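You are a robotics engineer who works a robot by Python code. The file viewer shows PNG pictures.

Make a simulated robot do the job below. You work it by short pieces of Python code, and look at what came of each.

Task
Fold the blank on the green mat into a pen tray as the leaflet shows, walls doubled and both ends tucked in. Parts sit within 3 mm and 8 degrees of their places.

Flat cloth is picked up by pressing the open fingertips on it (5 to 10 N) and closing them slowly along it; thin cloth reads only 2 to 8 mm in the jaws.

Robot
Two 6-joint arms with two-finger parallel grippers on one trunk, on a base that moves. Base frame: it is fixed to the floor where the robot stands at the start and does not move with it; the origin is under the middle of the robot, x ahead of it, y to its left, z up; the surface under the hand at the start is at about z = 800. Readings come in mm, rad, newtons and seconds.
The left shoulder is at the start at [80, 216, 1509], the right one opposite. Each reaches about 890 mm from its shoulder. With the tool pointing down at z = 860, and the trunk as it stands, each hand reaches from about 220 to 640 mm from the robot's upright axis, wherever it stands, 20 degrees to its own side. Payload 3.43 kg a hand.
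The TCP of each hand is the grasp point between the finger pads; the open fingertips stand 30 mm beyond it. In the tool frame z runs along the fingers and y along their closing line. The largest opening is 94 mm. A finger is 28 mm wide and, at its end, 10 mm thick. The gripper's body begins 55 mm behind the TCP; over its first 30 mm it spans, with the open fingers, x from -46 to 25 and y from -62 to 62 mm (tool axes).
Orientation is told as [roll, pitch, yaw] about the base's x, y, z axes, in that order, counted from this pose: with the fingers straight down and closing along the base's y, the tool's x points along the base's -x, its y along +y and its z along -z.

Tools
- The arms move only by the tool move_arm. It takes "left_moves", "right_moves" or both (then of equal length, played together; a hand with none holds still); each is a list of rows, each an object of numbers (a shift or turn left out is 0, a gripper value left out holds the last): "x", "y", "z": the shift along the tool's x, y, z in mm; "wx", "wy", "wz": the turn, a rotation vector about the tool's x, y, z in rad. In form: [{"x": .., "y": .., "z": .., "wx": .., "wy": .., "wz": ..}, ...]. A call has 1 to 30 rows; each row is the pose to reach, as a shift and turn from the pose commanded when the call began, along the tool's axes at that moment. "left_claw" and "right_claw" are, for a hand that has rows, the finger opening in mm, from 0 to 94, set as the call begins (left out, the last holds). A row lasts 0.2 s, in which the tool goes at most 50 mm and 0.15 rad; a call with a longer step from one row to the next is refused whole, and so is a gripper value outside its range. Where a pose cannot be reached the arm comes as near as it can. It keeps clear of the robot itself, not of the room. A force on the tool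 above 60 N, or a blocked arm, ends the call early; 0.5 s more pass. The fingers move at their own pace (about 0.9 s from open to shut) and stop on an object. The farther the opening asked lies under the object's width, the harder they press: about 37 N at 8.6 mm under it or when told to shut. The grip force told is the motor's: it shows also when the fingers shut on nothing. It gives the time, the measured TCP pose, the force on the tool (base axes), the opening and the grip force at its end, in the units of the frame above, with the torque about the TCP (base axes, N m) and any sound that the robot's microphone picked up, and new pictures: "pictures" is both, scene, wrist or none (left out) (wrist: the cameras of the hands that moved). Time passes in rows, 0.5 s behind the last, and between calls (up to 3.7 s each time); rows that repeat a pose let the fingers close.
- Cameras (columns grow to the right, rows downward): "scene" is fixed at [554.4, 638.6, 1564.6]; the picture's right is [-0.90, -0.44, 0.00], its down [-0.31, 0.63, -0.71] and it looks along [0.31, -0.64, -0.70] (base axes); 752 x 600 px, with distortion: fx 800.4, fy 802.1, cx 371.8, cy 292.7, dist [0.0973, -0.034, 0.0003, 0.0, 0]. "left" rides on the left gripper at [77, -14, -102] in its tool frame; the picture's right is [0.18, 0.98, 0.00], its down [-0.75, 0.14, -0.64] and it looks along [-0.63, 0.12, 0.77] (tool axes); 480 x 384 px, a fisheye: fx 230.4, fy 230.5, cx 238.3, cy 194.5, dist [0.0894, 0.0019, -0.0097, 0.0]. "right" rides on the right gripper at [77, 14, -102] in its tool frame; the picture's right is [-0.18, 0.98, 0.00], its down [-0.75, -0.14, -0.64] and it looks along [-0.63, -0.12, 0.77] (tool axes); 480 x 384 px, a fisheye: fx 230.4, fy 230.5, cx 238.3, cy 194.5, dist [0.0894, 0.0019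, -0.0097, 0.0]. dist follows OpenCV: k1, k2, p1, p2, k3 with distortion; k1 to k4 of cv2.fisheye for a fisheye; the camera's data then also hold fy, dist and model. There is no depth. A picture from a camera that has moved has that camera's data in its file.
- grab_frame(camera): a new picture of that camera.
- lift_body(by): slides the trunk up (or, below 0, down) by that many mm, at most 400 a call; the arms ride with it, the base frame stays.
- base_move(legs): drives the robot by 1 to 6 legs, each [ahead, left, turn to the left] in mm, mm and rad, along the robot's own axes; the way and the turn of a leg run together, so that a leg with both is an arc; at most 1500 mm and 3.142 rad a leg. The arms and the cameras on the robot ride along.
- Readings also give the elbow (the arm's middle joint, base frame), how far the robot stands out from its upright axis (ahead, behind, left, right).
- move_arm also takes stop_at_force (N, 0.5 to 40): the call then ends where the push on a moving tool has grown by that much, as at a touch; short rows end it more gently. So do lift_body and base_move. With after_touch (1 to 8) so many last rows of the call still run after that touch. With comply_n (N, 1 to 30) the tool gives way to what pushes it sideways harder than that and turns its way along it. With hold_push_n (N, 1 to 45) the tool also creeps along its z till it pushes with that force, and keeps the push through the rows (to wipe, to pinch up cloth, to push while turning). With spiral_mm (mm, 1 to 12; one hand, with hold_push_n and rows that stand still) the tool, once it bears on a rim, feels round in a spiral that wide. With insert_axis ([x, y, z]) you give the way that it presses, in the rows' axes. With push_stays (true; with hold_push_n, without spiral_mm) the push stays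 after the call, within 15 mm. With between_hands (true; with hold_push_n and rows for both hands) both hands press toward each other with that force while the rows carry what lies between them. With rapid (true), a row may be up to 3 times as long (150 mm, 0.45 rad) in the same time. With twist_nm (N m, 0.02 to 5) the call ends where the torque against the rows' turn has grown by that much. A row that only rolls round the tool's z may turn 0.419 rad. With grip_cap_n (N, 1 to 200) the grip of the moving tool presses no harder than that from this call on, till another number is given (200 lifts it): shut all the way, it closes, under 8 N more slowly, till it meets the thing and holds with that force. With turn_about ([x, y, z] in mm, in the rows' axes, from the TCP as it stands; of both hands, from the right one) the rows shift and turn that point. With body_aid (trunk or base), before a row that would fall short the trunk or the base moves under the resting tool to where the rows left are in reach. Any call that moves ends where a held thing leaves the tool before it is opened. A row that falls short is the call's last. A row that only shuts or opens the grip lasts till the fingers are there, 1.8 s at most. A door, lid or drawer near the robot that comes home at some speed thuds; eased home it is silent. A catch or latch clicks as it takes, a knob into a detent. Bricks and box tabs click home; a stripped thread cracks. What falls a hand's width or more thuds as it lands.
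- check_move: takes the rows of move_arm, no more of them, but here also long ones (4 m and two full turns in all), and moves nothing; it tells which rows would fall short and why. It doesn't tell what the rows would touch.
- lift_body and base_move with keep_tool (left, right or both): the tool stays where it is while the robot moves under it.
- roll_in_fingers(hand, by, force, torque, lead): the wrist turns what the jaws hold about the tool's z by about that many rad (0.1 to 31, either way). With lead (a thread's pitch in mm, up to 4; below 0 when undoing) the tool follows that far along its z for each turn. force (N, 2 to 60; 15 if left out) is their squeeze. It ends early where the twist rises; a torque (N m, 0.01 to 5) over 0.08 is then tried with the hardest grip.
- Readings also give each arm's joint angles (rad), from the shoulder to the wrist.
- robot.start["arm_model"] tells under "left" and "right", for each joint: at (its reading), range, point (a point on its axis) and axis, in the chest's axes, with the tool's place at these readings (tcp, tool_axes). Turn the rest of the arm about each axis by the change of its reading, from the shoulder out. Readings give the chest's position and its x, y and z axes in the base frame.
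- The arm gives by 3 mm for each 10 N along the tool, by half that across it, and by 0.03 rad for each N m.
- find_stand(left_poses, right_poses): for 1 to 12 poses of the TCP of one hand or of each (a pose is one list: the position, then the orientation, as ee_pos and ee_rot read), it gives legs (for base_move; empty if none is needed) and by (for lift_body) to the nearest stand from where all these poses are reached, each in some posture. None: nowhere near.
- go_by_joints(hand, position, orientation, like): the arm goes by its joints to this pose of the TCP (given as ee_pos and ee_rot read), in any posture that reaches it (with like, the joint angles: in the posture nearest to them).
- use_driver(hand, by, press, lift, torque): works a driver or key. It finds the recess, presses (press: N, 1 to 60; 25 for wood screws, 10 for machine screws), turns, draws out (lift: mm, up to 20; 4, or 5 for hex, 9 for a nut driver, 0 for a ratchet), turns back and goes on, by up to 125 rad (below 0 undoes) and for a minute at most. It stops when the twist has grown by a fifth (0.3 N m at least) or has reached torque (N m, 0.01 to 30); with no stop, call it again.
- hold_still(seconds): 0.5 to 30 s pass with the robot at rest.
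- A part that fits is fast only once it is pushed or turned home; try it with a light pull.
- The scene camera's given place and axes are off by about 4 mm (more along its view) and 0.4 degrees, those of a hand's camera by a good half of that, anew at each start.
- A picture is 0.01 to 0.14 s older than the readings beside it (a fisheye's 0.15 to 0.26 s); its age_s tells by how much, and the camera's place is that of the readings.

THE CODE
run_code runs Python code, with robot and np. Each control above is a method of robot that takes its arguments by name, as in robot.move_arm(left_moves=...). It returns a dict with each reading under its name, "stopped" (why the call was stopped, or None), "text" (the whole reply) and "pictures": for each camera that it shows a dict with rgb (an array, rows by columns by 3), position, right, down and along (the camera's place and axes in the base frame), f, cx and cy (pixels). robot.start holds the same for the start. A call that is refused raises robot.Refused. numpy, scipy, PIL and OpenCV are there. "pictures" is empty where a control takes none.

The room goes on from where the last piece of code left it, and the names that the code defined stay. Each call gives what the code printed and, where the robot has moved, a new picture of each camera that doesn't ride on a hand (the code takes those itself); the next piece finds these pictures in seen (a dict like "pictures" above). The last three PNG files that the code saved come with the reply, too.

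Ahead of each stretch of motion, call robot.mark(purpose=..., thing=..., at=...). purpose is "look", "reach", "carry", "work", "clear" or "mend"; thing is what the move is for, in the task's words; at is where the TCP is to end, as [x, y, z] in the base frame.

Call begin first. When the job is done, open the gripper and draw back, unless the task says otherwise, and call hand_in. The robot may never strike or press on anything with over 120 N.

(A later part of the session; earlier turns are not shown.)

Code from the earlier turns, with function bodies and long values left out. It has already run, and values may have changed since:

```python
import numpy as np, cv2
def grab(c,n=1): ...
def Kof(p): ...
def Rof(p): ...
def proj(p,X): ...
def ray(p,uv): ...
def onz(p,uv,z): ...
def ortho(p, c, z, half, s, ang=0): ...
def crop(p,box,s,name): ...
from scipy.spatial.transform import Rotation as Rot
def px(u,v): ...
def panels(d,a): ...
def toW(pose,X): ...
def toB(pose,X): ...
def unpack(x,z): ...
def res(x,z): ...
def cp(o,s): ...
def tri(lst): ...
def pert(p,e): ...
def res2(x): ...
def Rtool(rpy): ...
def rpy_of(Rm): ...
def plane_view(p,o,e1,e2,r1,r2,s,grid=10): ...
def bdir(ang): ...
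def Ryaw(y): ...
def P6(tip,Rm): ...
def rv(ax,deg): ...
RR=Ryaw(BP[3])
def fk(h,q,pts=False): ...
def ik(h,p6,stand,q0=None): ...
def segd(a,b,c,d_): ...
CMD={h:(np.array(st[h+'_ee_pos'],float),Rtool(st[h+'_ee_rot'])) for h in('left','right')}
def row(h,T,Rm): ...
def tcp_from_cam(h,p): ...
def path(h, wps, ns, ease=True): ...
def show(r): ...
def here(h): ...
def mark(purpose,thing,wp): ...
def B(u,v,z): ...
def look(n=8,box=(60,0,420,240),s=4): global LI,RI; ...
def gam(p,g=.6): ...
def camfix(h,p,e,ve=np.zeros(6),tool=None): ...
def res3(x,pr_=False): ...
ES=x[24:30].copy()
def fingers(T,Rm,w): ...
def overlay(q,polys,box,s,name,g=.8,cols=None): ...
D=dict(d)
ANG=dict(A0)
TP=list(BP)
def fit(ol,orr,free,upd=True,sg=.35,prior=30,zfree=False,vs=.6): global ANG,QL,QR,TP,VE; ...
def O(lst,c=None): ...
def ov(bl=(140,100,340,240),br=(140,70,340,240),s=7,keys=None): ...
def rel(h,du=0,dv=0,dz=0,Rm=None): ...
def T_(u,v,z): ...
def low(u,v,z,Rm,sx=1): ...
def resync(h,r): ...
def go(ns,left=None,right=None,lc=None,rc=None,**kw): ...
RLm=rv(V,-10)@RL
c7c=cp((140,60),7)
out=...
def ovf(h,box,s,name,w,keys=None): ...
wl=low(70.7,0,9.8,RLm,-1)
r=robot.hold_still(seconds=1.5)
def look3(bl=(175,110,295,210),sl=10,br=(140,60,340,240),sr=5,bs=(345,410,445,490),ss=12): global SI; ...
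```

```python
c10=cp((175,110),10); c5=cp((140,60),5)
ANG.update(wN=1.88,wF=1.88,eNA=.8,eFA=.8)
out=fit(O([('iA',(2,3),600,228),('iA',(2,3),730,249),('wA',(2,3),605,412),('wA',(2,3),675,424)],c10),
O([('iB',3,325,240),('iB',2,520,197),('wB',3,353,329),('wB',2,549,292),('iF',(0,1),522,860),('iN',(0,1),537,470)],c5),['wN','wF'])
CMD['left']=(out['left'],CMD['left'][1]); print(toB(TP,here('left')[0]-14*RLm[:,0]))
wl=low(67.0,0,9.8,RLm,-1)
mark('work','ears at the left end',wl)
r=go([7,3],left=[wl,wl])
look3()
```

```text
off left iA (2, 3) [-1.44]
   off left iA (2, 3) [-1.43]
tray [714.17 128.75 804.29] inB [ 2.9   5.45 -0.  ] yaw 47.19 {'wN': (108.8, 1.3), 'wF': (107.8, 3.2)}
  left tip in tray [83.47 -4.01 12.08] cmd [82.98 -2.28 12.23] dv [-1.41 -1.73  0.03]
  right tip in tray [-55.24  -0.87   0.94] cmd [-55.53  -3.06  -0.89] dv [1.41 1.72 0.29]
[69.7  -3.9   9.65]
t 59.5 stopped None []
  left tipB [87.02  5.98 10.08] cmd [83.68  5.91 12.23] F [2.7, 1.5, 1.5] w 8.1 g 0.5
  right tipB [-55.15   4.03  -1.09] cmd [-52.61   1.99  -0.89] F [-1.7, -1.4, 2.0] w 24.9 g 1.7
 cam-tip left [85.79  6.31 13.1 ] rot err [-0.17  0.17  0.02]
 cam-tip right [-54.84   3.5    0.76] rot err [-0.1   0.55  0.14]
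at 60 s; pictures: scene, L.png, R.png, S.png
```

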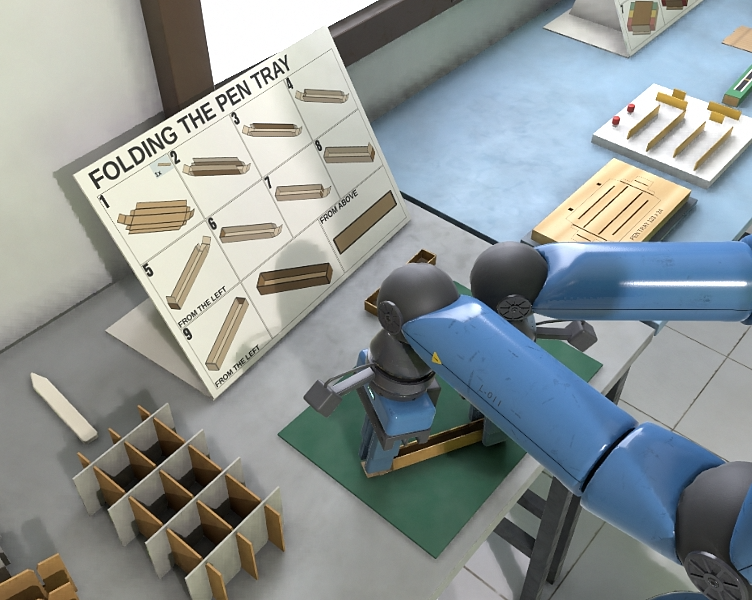

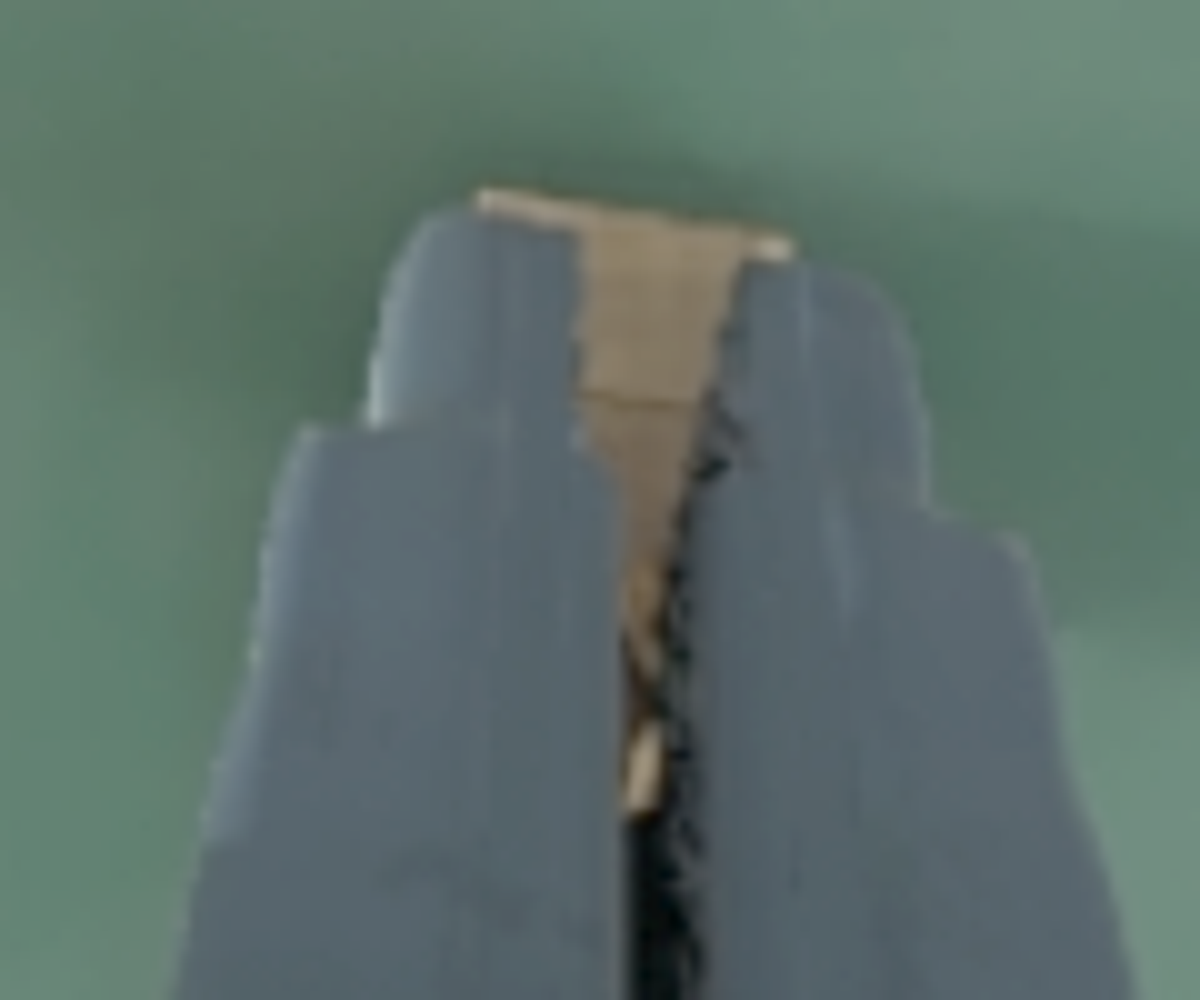

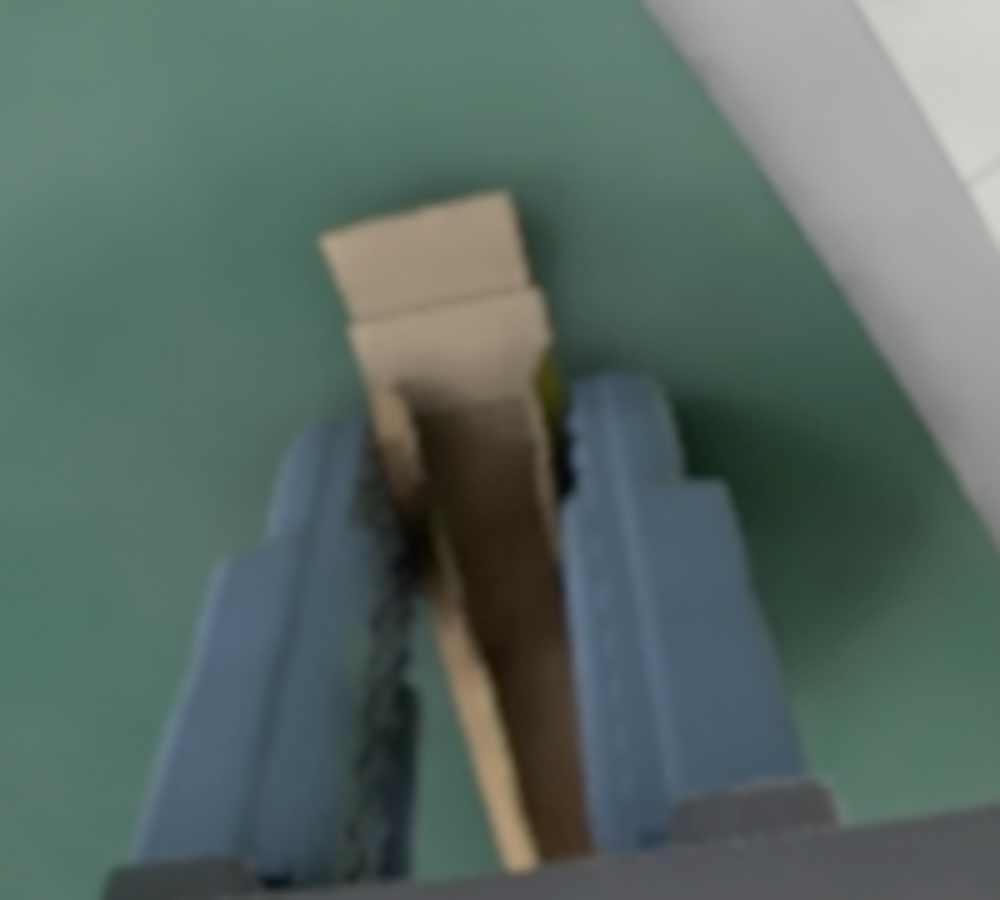

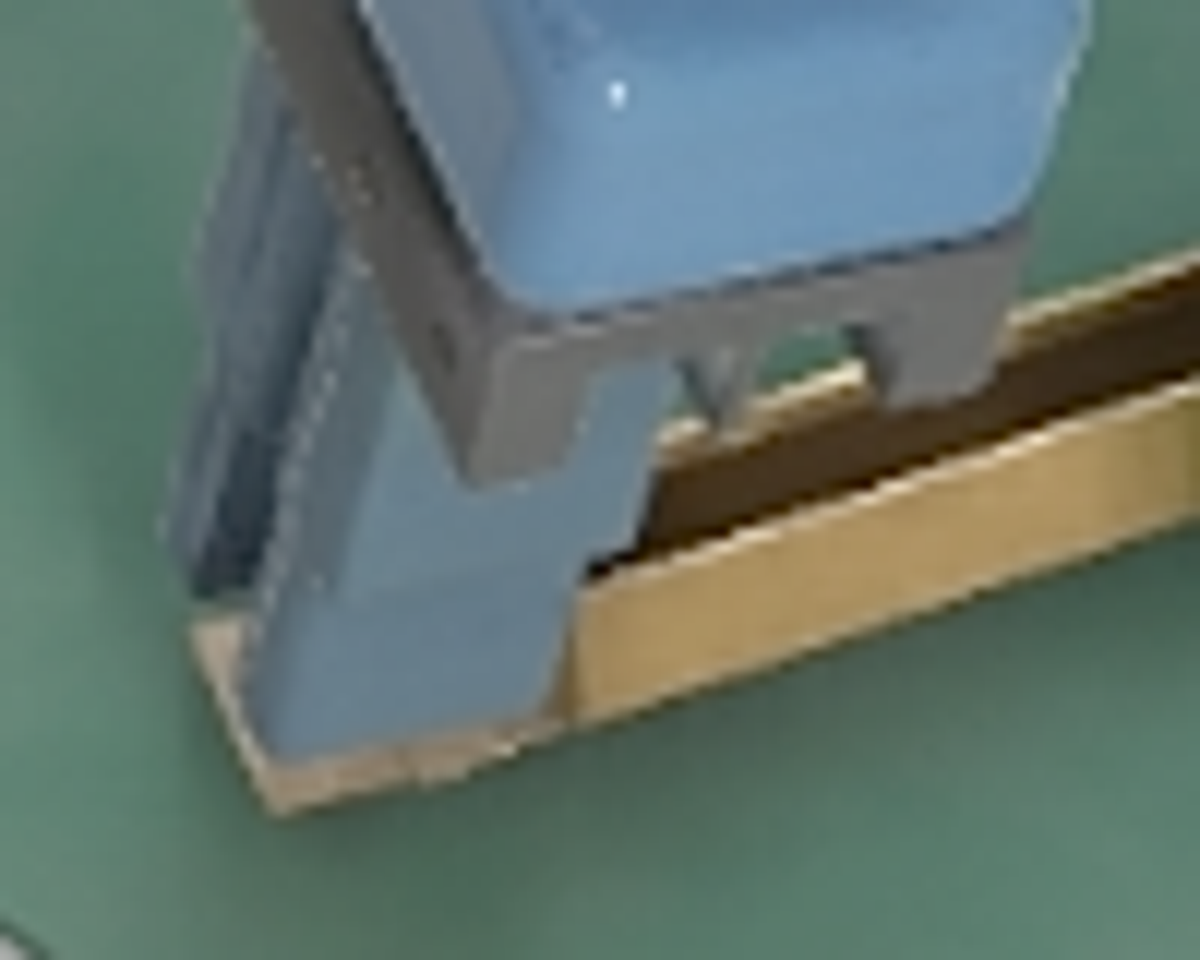

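```python
wl=rel('left',du=4,dv=-3.5)
mark('clear','ears at the left end',wl)
r=go([2,2],left=[rel('left',du=.3,dv=-3.5),wl])
r=go([5],left=[wl],lc=36,grip_cap_n=200)
look3()
```

```text
t 60.5 stopped None []
  left tipB [88.78  3.99 10.16] cmd [87.68  2.41 12.23] F [-0.3, -0.1, -0.2] w 8.0 g 0.7
  right tipB [-54.32   3.76  -0.99] cmd [-52.61   1.99  -0.89] F [0.3, -0.3, 0.9] w 24.4 g 1.7
t 62.0 stopped None []
  left tipB [88.7   3.64 10.36] cmd [87.68  2.41 12.23] F [0.3, -0.4, -0.1] w 35.8 g 0.0
  right tipB [-54.6    3.77  -1.19] cmd [-52.61   1.99  -0.89] F [-0.9, 0.6, 0.3] w 24.3 g 1.1
 cam-tip left [88.48  3.87 11.3 ] rot err [-0.04 -0.08  0.06]
 cam-tip right [-54.76   3.91  -0.26] rot err [-0.04  0.42  0.21]
at 62 s; pictures: scene, L.png, R.png, S.png
```

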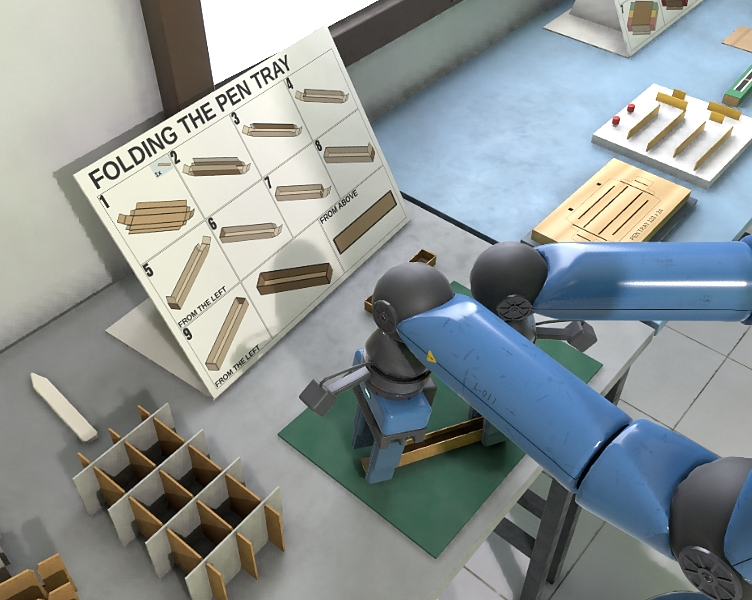

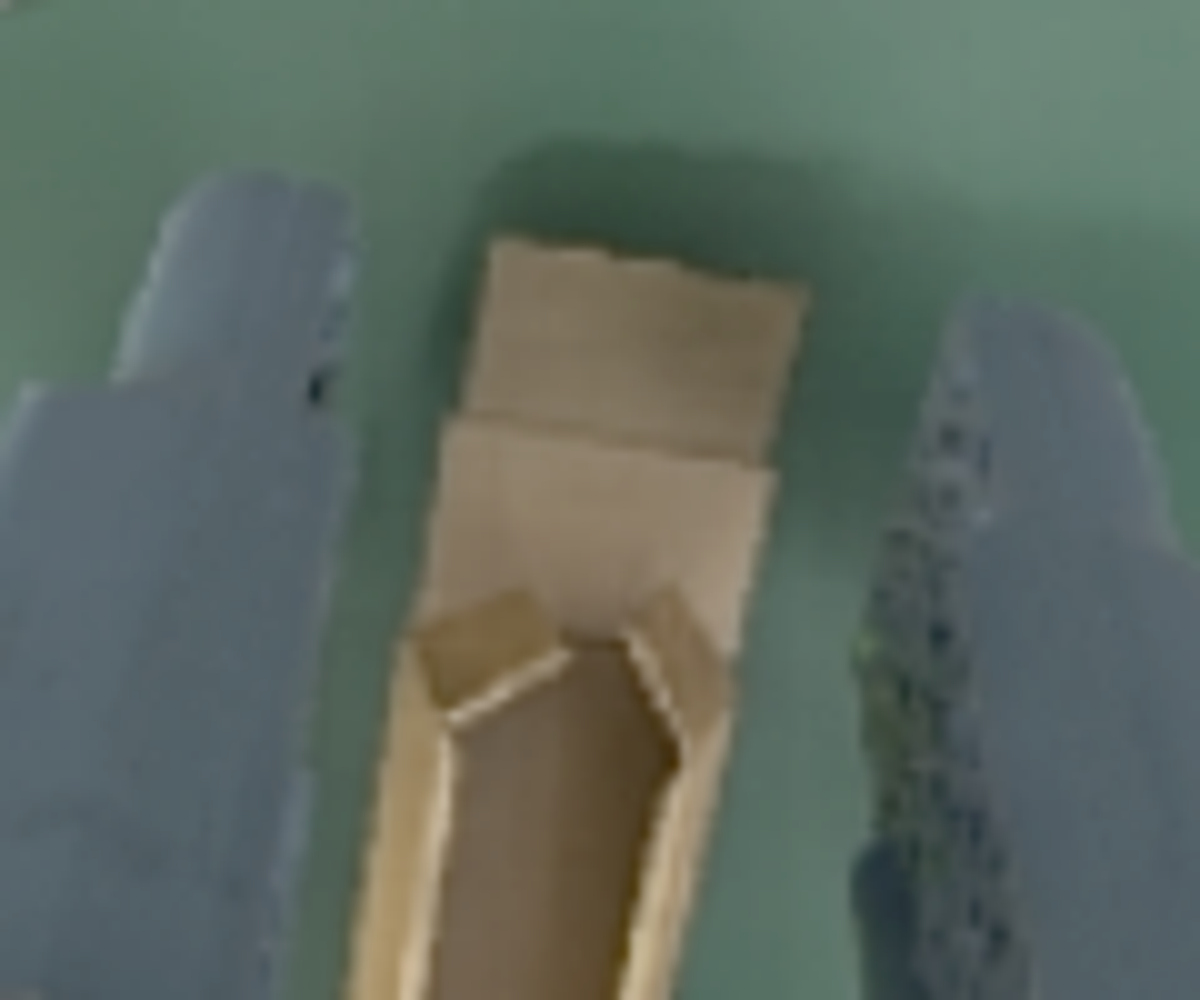

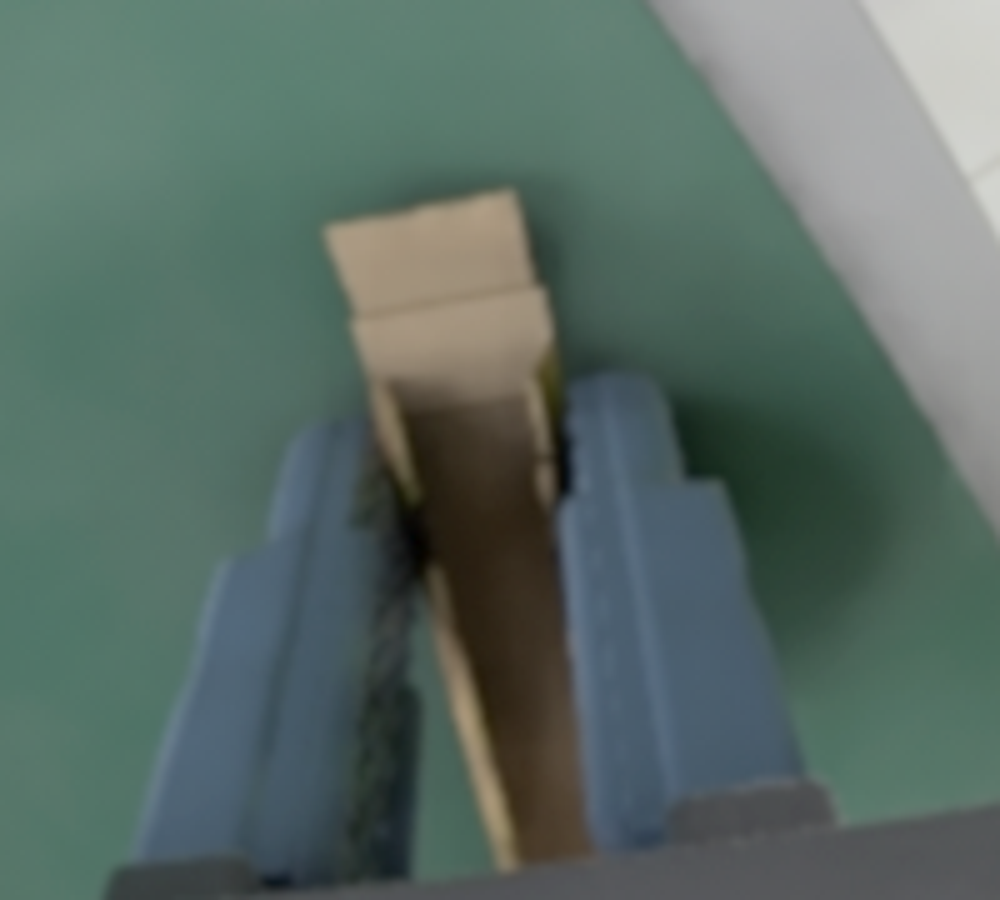

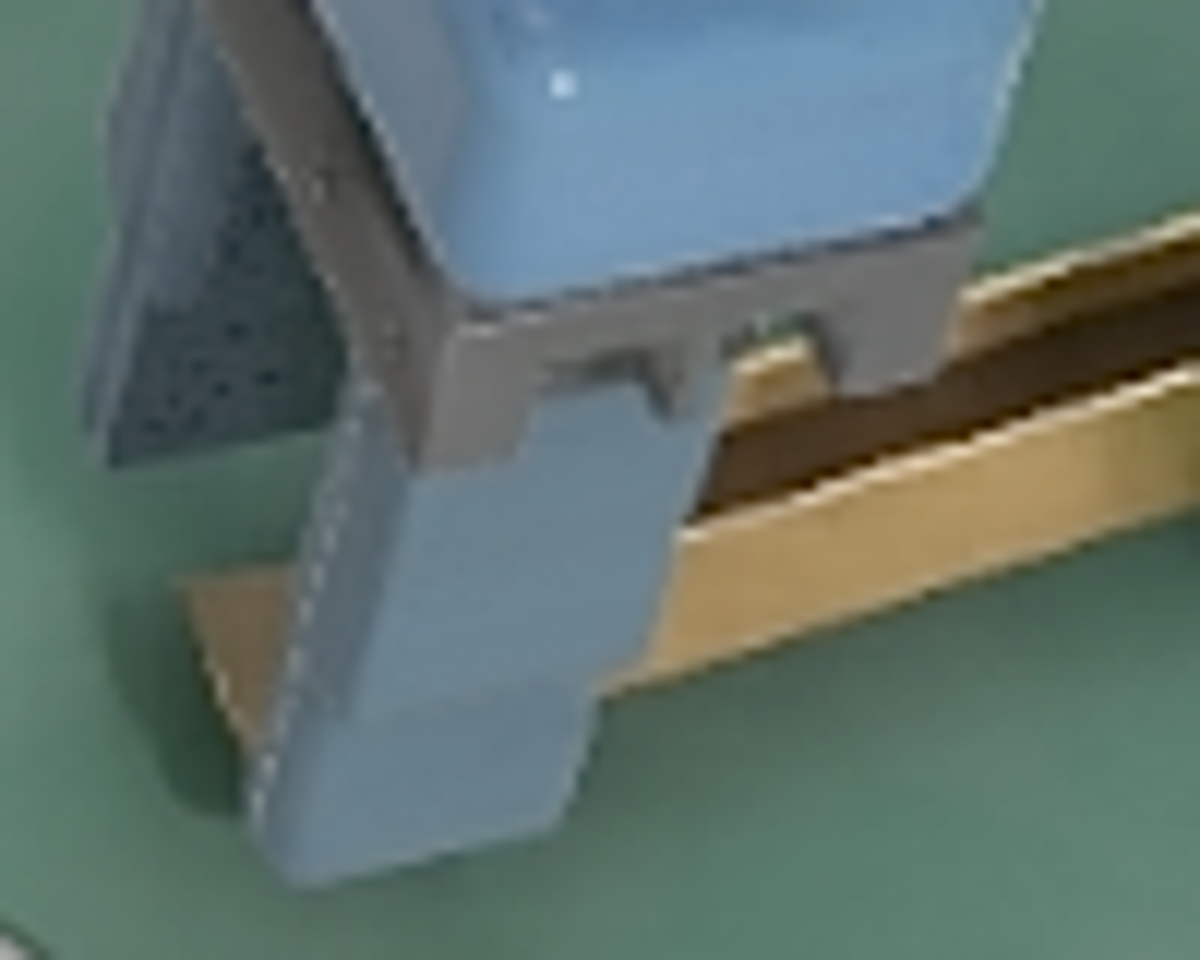

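```python
ANG.update(wN=1.8,wF=1.8)
TP=[714.13,126.73,804.29,np.radians(46.53)]
out=fit(O([('iA',2,492,232),('iA',3,812,288),('wA',2,446,412),('wA',3,780,466),('eNA',2,570,650),('eFA',2,623,622),('eNA',3,530,586),('eFA',3,672,580),('iN',(0,1),420,950),('iF',(0,1),638,960),('floor',(2,3),352,960)],c10),
O([('iB',3,323,229),('iB',2,516,187),('wB',3,350,321),('wB',2,547,286),('iF',(0,1),510,860),('iN',(0,1),548,480)],c5),['wN','wF','eNA','eFA','iA'])
CMD['right']=(out['right'],CMD['right'][1])
wr=(T_(-51,0,21),RR)
mark('reach','tray floor',wr)
r=go([3,4],right=[here('right'),wr],rc=34,grip_cap_n=200)
r=go([5],right=[wr],rc=0)
look3(br=(170,70,310,190),sr=9)
```

```text
off left iA 3 [-2.37 -0.38]
   off left eFA 3 [-0.69 -1.14]
   off right iB 2 [0.76 1.19]
tray [713.91 126.06 804.29] inB [ 0.75  3.79 -0.  ] yaw 46.19 {'wN': (103.7, 0.7), 'wF': (107.0, 0.8), 'eNA': (70.1, 2.2), 'eFA': (48.4, 2.0), 'iA': (-59.9, 2.1)}
  left tip in tray [86.15  0.87 11.49] cmd [86.94 -0.49 12.23] dv [-1.01 -1.2   0.18]
  right tip in tray [-53.95  -0.35   0.26] cmd [-53.34  -2.35  -0.89] dv [1.01 1.2  0.51]
t 64.2 stopped None []
  left tipB [88.76  3.57 10.36] cmd [87.68  2.41 12.23] F [0.2, -0.2, 0.3] w 35.8 g 0.0
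  right tipB [-48.06   2.65  19.91] cmd [-50.24   4.31  21.  ] F [0.3, -1.0, 0.3] w 34.3 g 0.1
t 66.0 stopped None []
  left tipB [88.7   3.64 10.36] cmd [87.68  2.41 12.23] F [0.6, 0.7, -0.7] w 35.8 g 0.1
  right tipB [-48.7    2.46  19.51] cmd [-50.24   4.31  21.  ] F [0.3, -0.7, 0.1] w 0.2 g 27.1
 cam-tip left [88.54  3.8  11.3 ] rot err [-0.04 -0.08  0.06]
 cam-tip right [-50.43   2.76  20.29] rot err [-0.08  0.45  0.23]
at 66 s; pictures: scene, L.png, R.png, S.png
```

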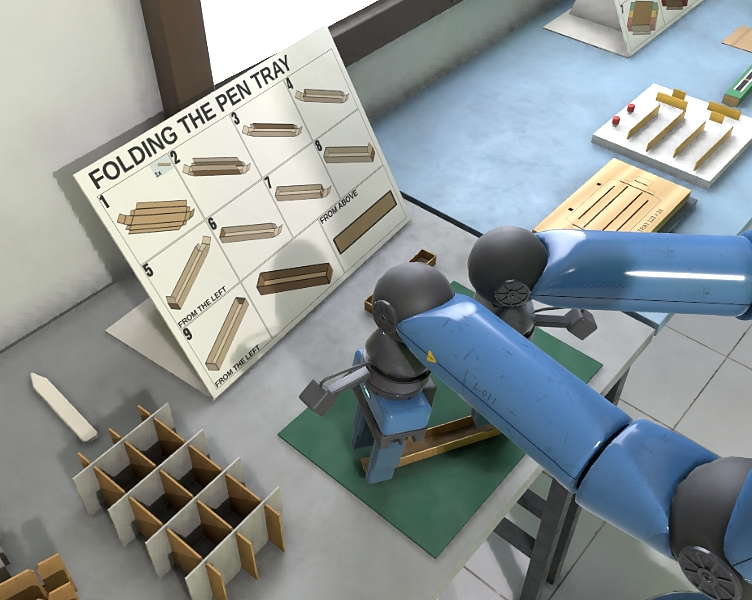

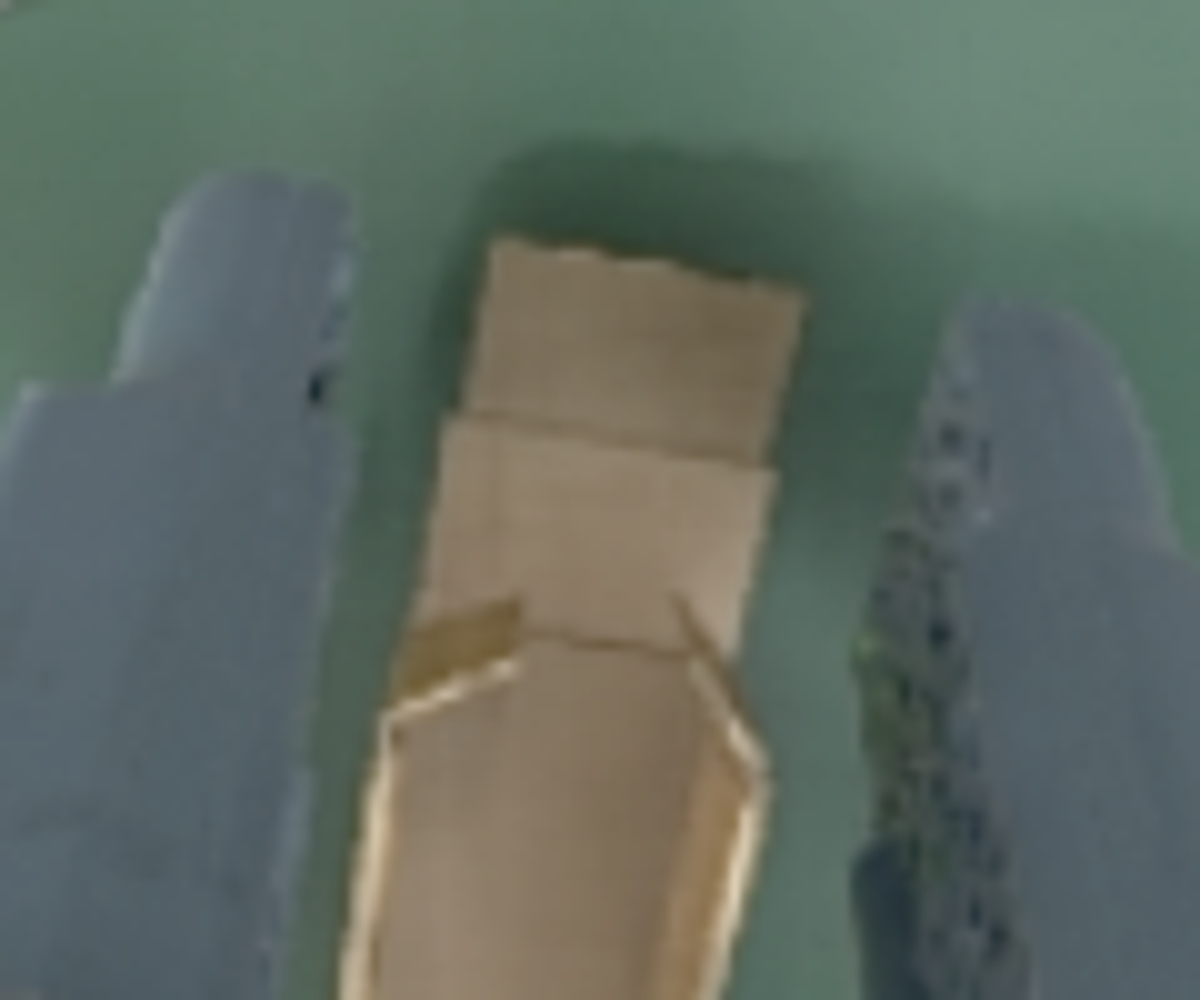

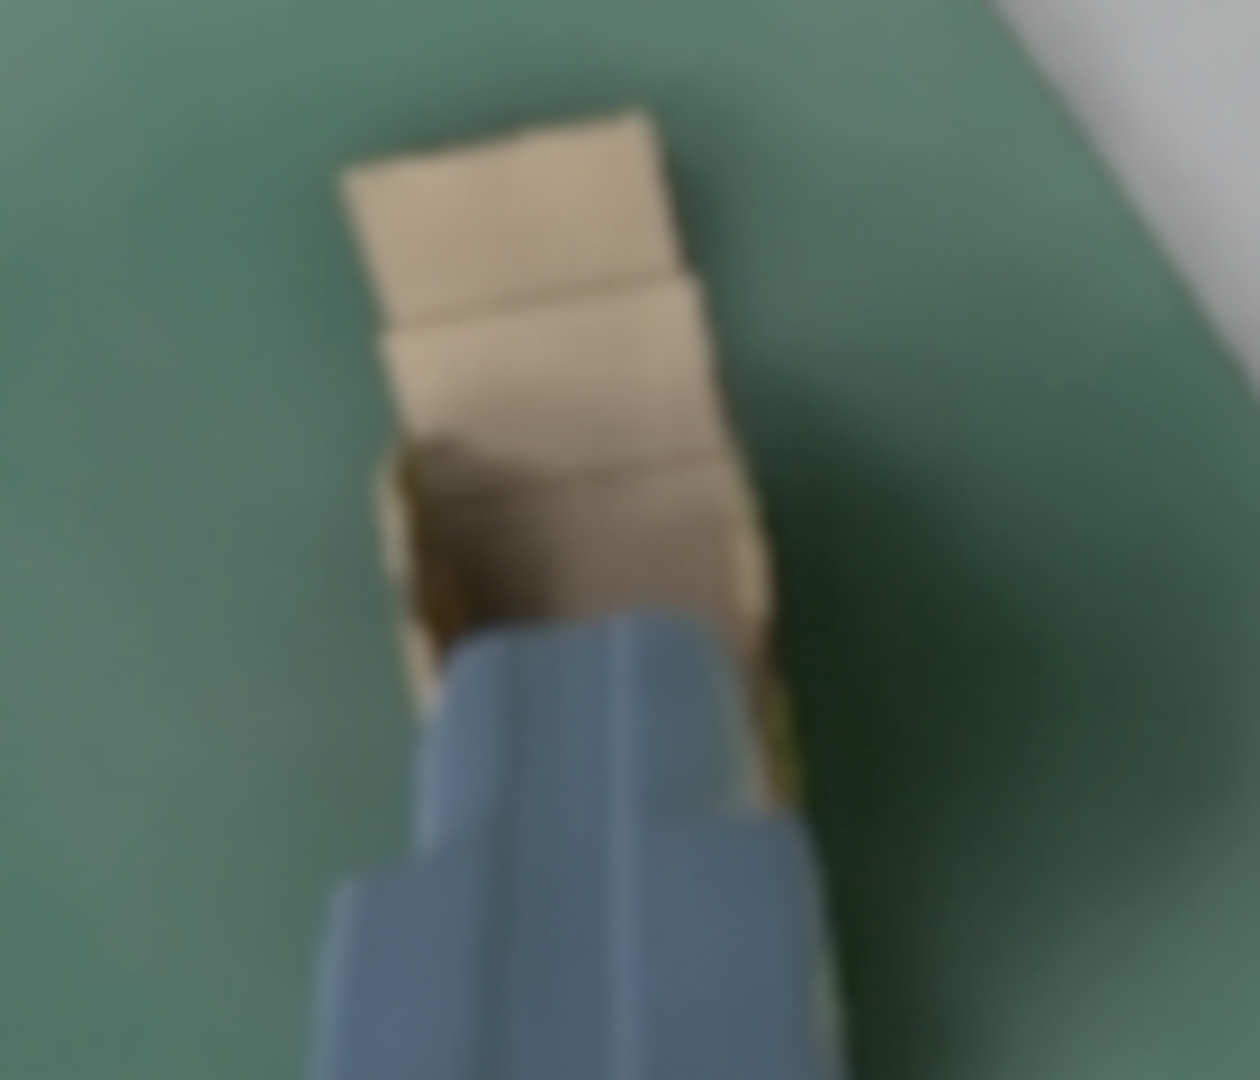

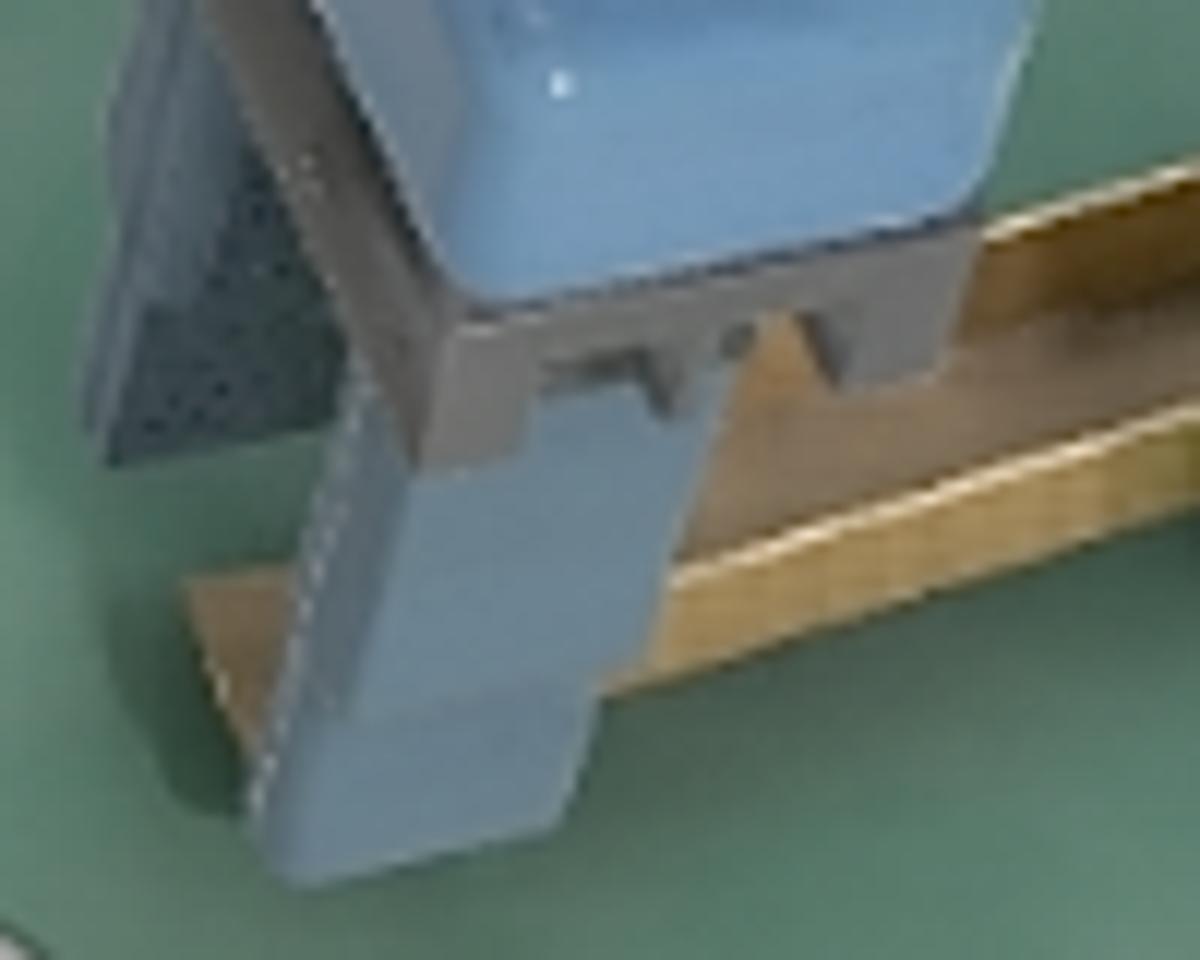

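```python
c9=cp((170,70),9)
ANG.update(wN=1.57,wF=1.57,iA=np.radians(17.4))
out=fit(O([('iA',2,492,232),('iA',3,810,288),('wA',2,446,412),('wA',3,780,466),('floor',(0,3),535,636),('floor',(0,3),680,652),('eNA',2,520,662),('eFA',2,692,665),('eNA',3,522,597),('eFA',3,673,593),('iN',(0,1),357,950),('iF',(0,1),720,960)],c10),
O([('iB',3,333,171),('iB',2,649,104),('wB',3,377,336),('wB',2,697,272),('floor',2,733,451),('floor',(1,2),520,487),('iF',(0,1),420,680),('iN',(0,1),766,780)],c9),['wN','wF','eNA','eFA'])
ovf('right',(170,70,310,190),9,'R.png',0); ovf('left',(175,110,295,210),10,'L.png',35.8)
```

```text
off left iA 2 [-0.75  3.29]
   off left iA 3 [0.89 3.54]
   off left floor (0, 3) [-1.41]
   off left eFA 2 [-0.38 -1.06]
   off right iB 2 [0.22 1.28]
   off right iN (0, 1) [-1.28]
tray [714.31 126.11 804.3 ] inB [1.07 3.54 0.  ] yaw 46.21 {'wN': (90.7, 1.0), 'wF': (83.9, 0.9), 'eNA': (71.9, 2.0), 'eFA': (50.0, 2.3)}
  left tip in tray [85.84  0.35 10.82] cmd [86.62 -0.27 12.23] dv [-0.56 -1.71 -0.47]
  right tip in tray [-49.86  -0.51  20.3 ] cmd [-51.31   0.27  20.99] dv [0.56 1.71 0.01]
right pad tip corners [[-63.9, -0.6, 20.4], [-35.9, -0.5, 20.2]] [[-63.9, -0.6, 20.4], [-35.9, -0.5, 20.2]]
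left pad tip corners [[99.8, -17.4, 13.2], [72.2, -17.6, 8.4]] [[99.5, 18.4, 13.2], [71.9, 18.1, 8.4]]
at 66 s; pictures: R.png, L.png
```

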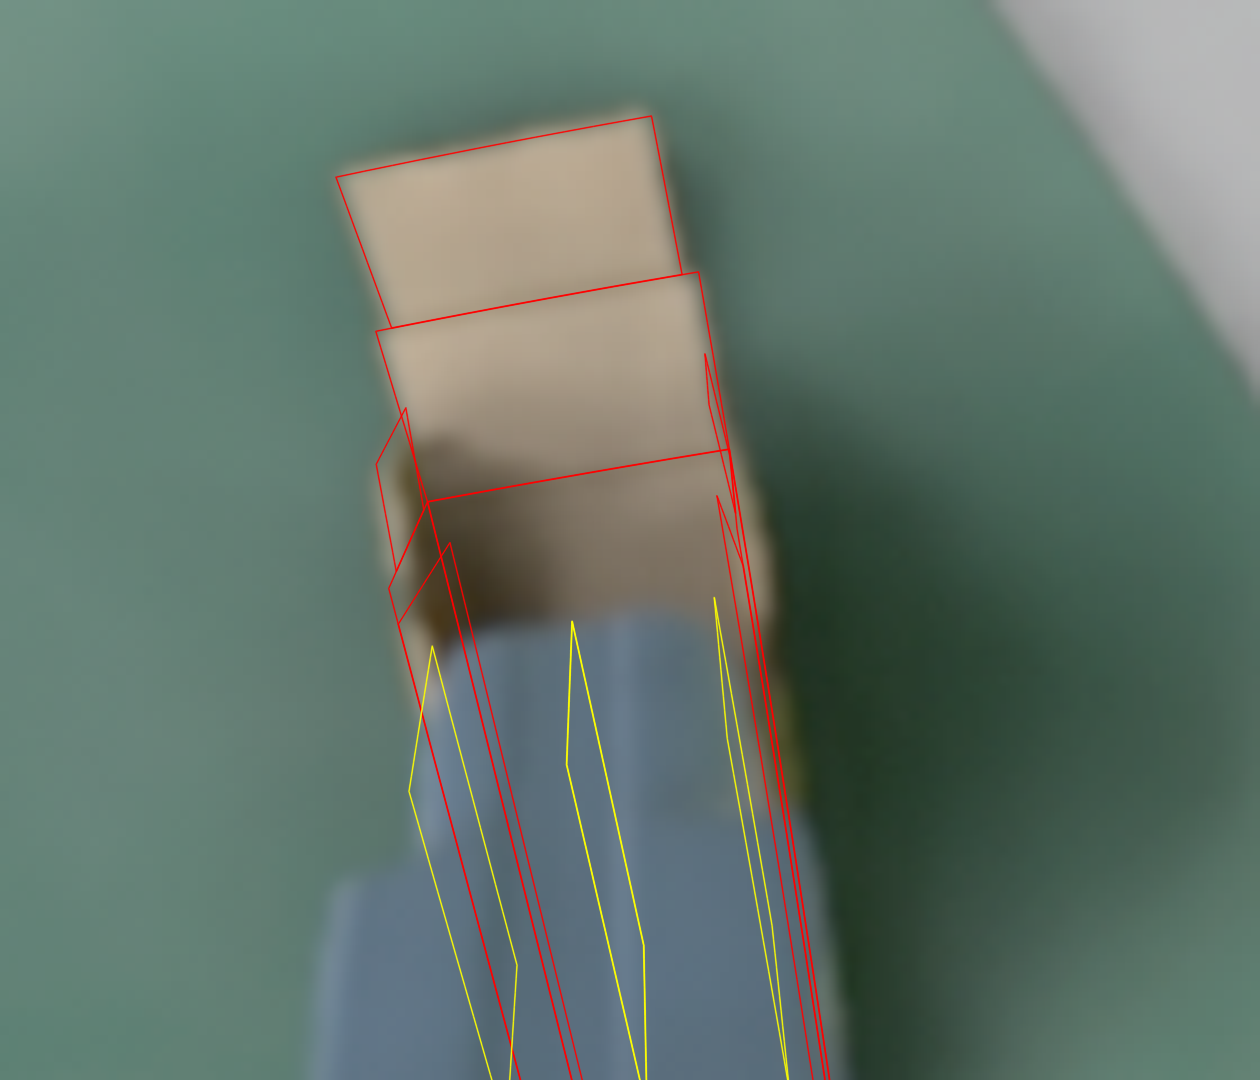

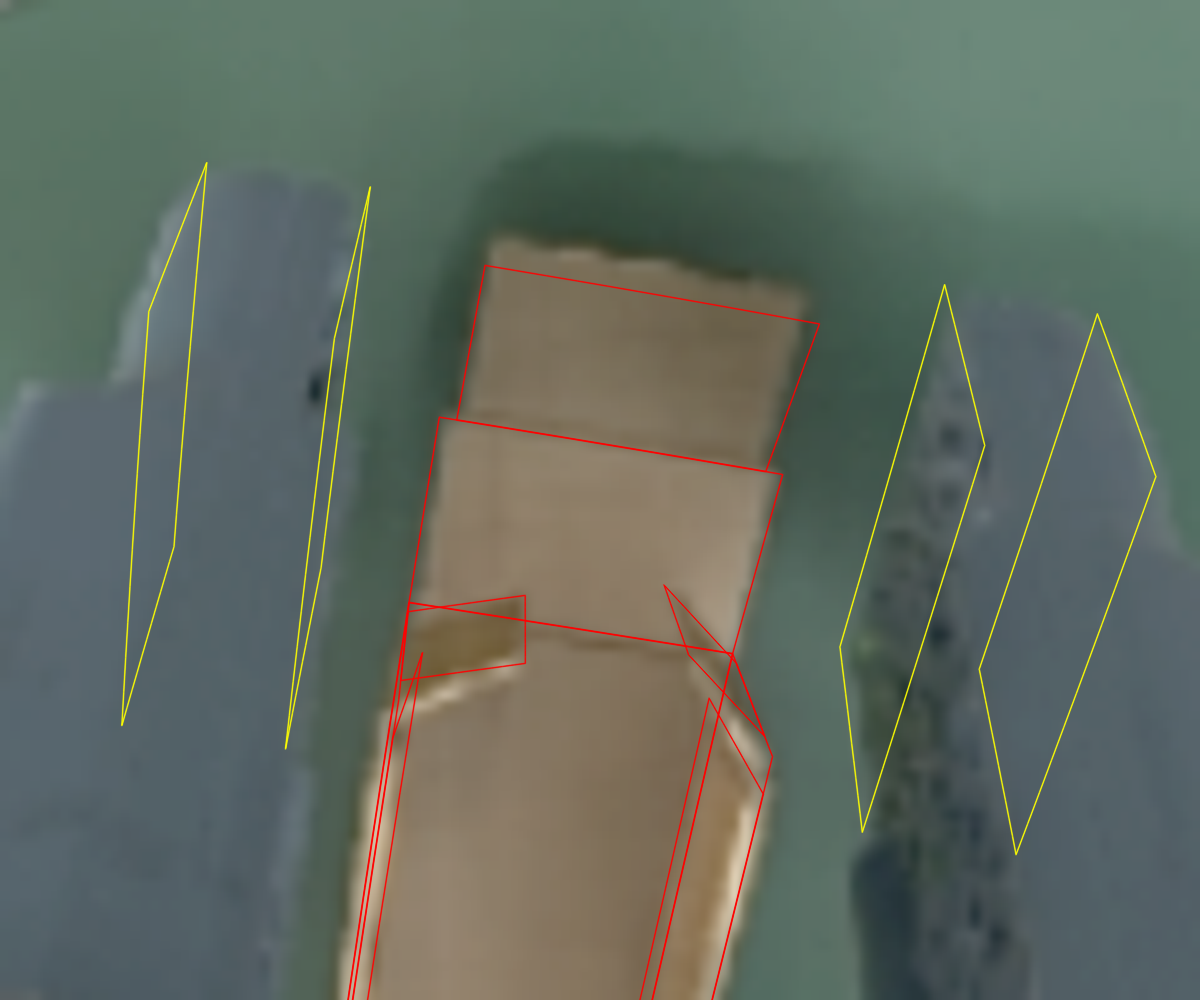

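```python
CMD['right']=(out['right'],CMD['right'][1])
wr=rel('right',dv=.3,du=-.5,dz=-22.3)
mark('reach','tray floor',wr)
r=go([7,2],right=[wr,wr],stop_at_force=6)
look3(br=(170,70,310,190),sr=9)
```

```text
t 68.3 stopped stopped in row 9 (right hand): the force on the tool changed by as much as was asked; the commanded pose now lies on the row's line, as far along as the tool got []
  left tipB [88.7   3.64 10.36] cmd [87.68  2.41 12.23] F [-0.3, 0.2, 0.2] w 35.8 g 0.0
  right tipB [-50.33   2.3   -0.39] cmd [-50.06   2.06  -1.  ] F [0.3, 0.2, 2.0] w 0.2 g 27.3
 cam-tip left [88.56  3.92 11.3 ] rot err [-0.04 -0.08  0.06]
 cam-tip right [-49.79   1.82  -1.61] rot err [ 0.01 -0.02 -0.03]
at 68 s; pictures: scene, L.png, R.png, S.png
```

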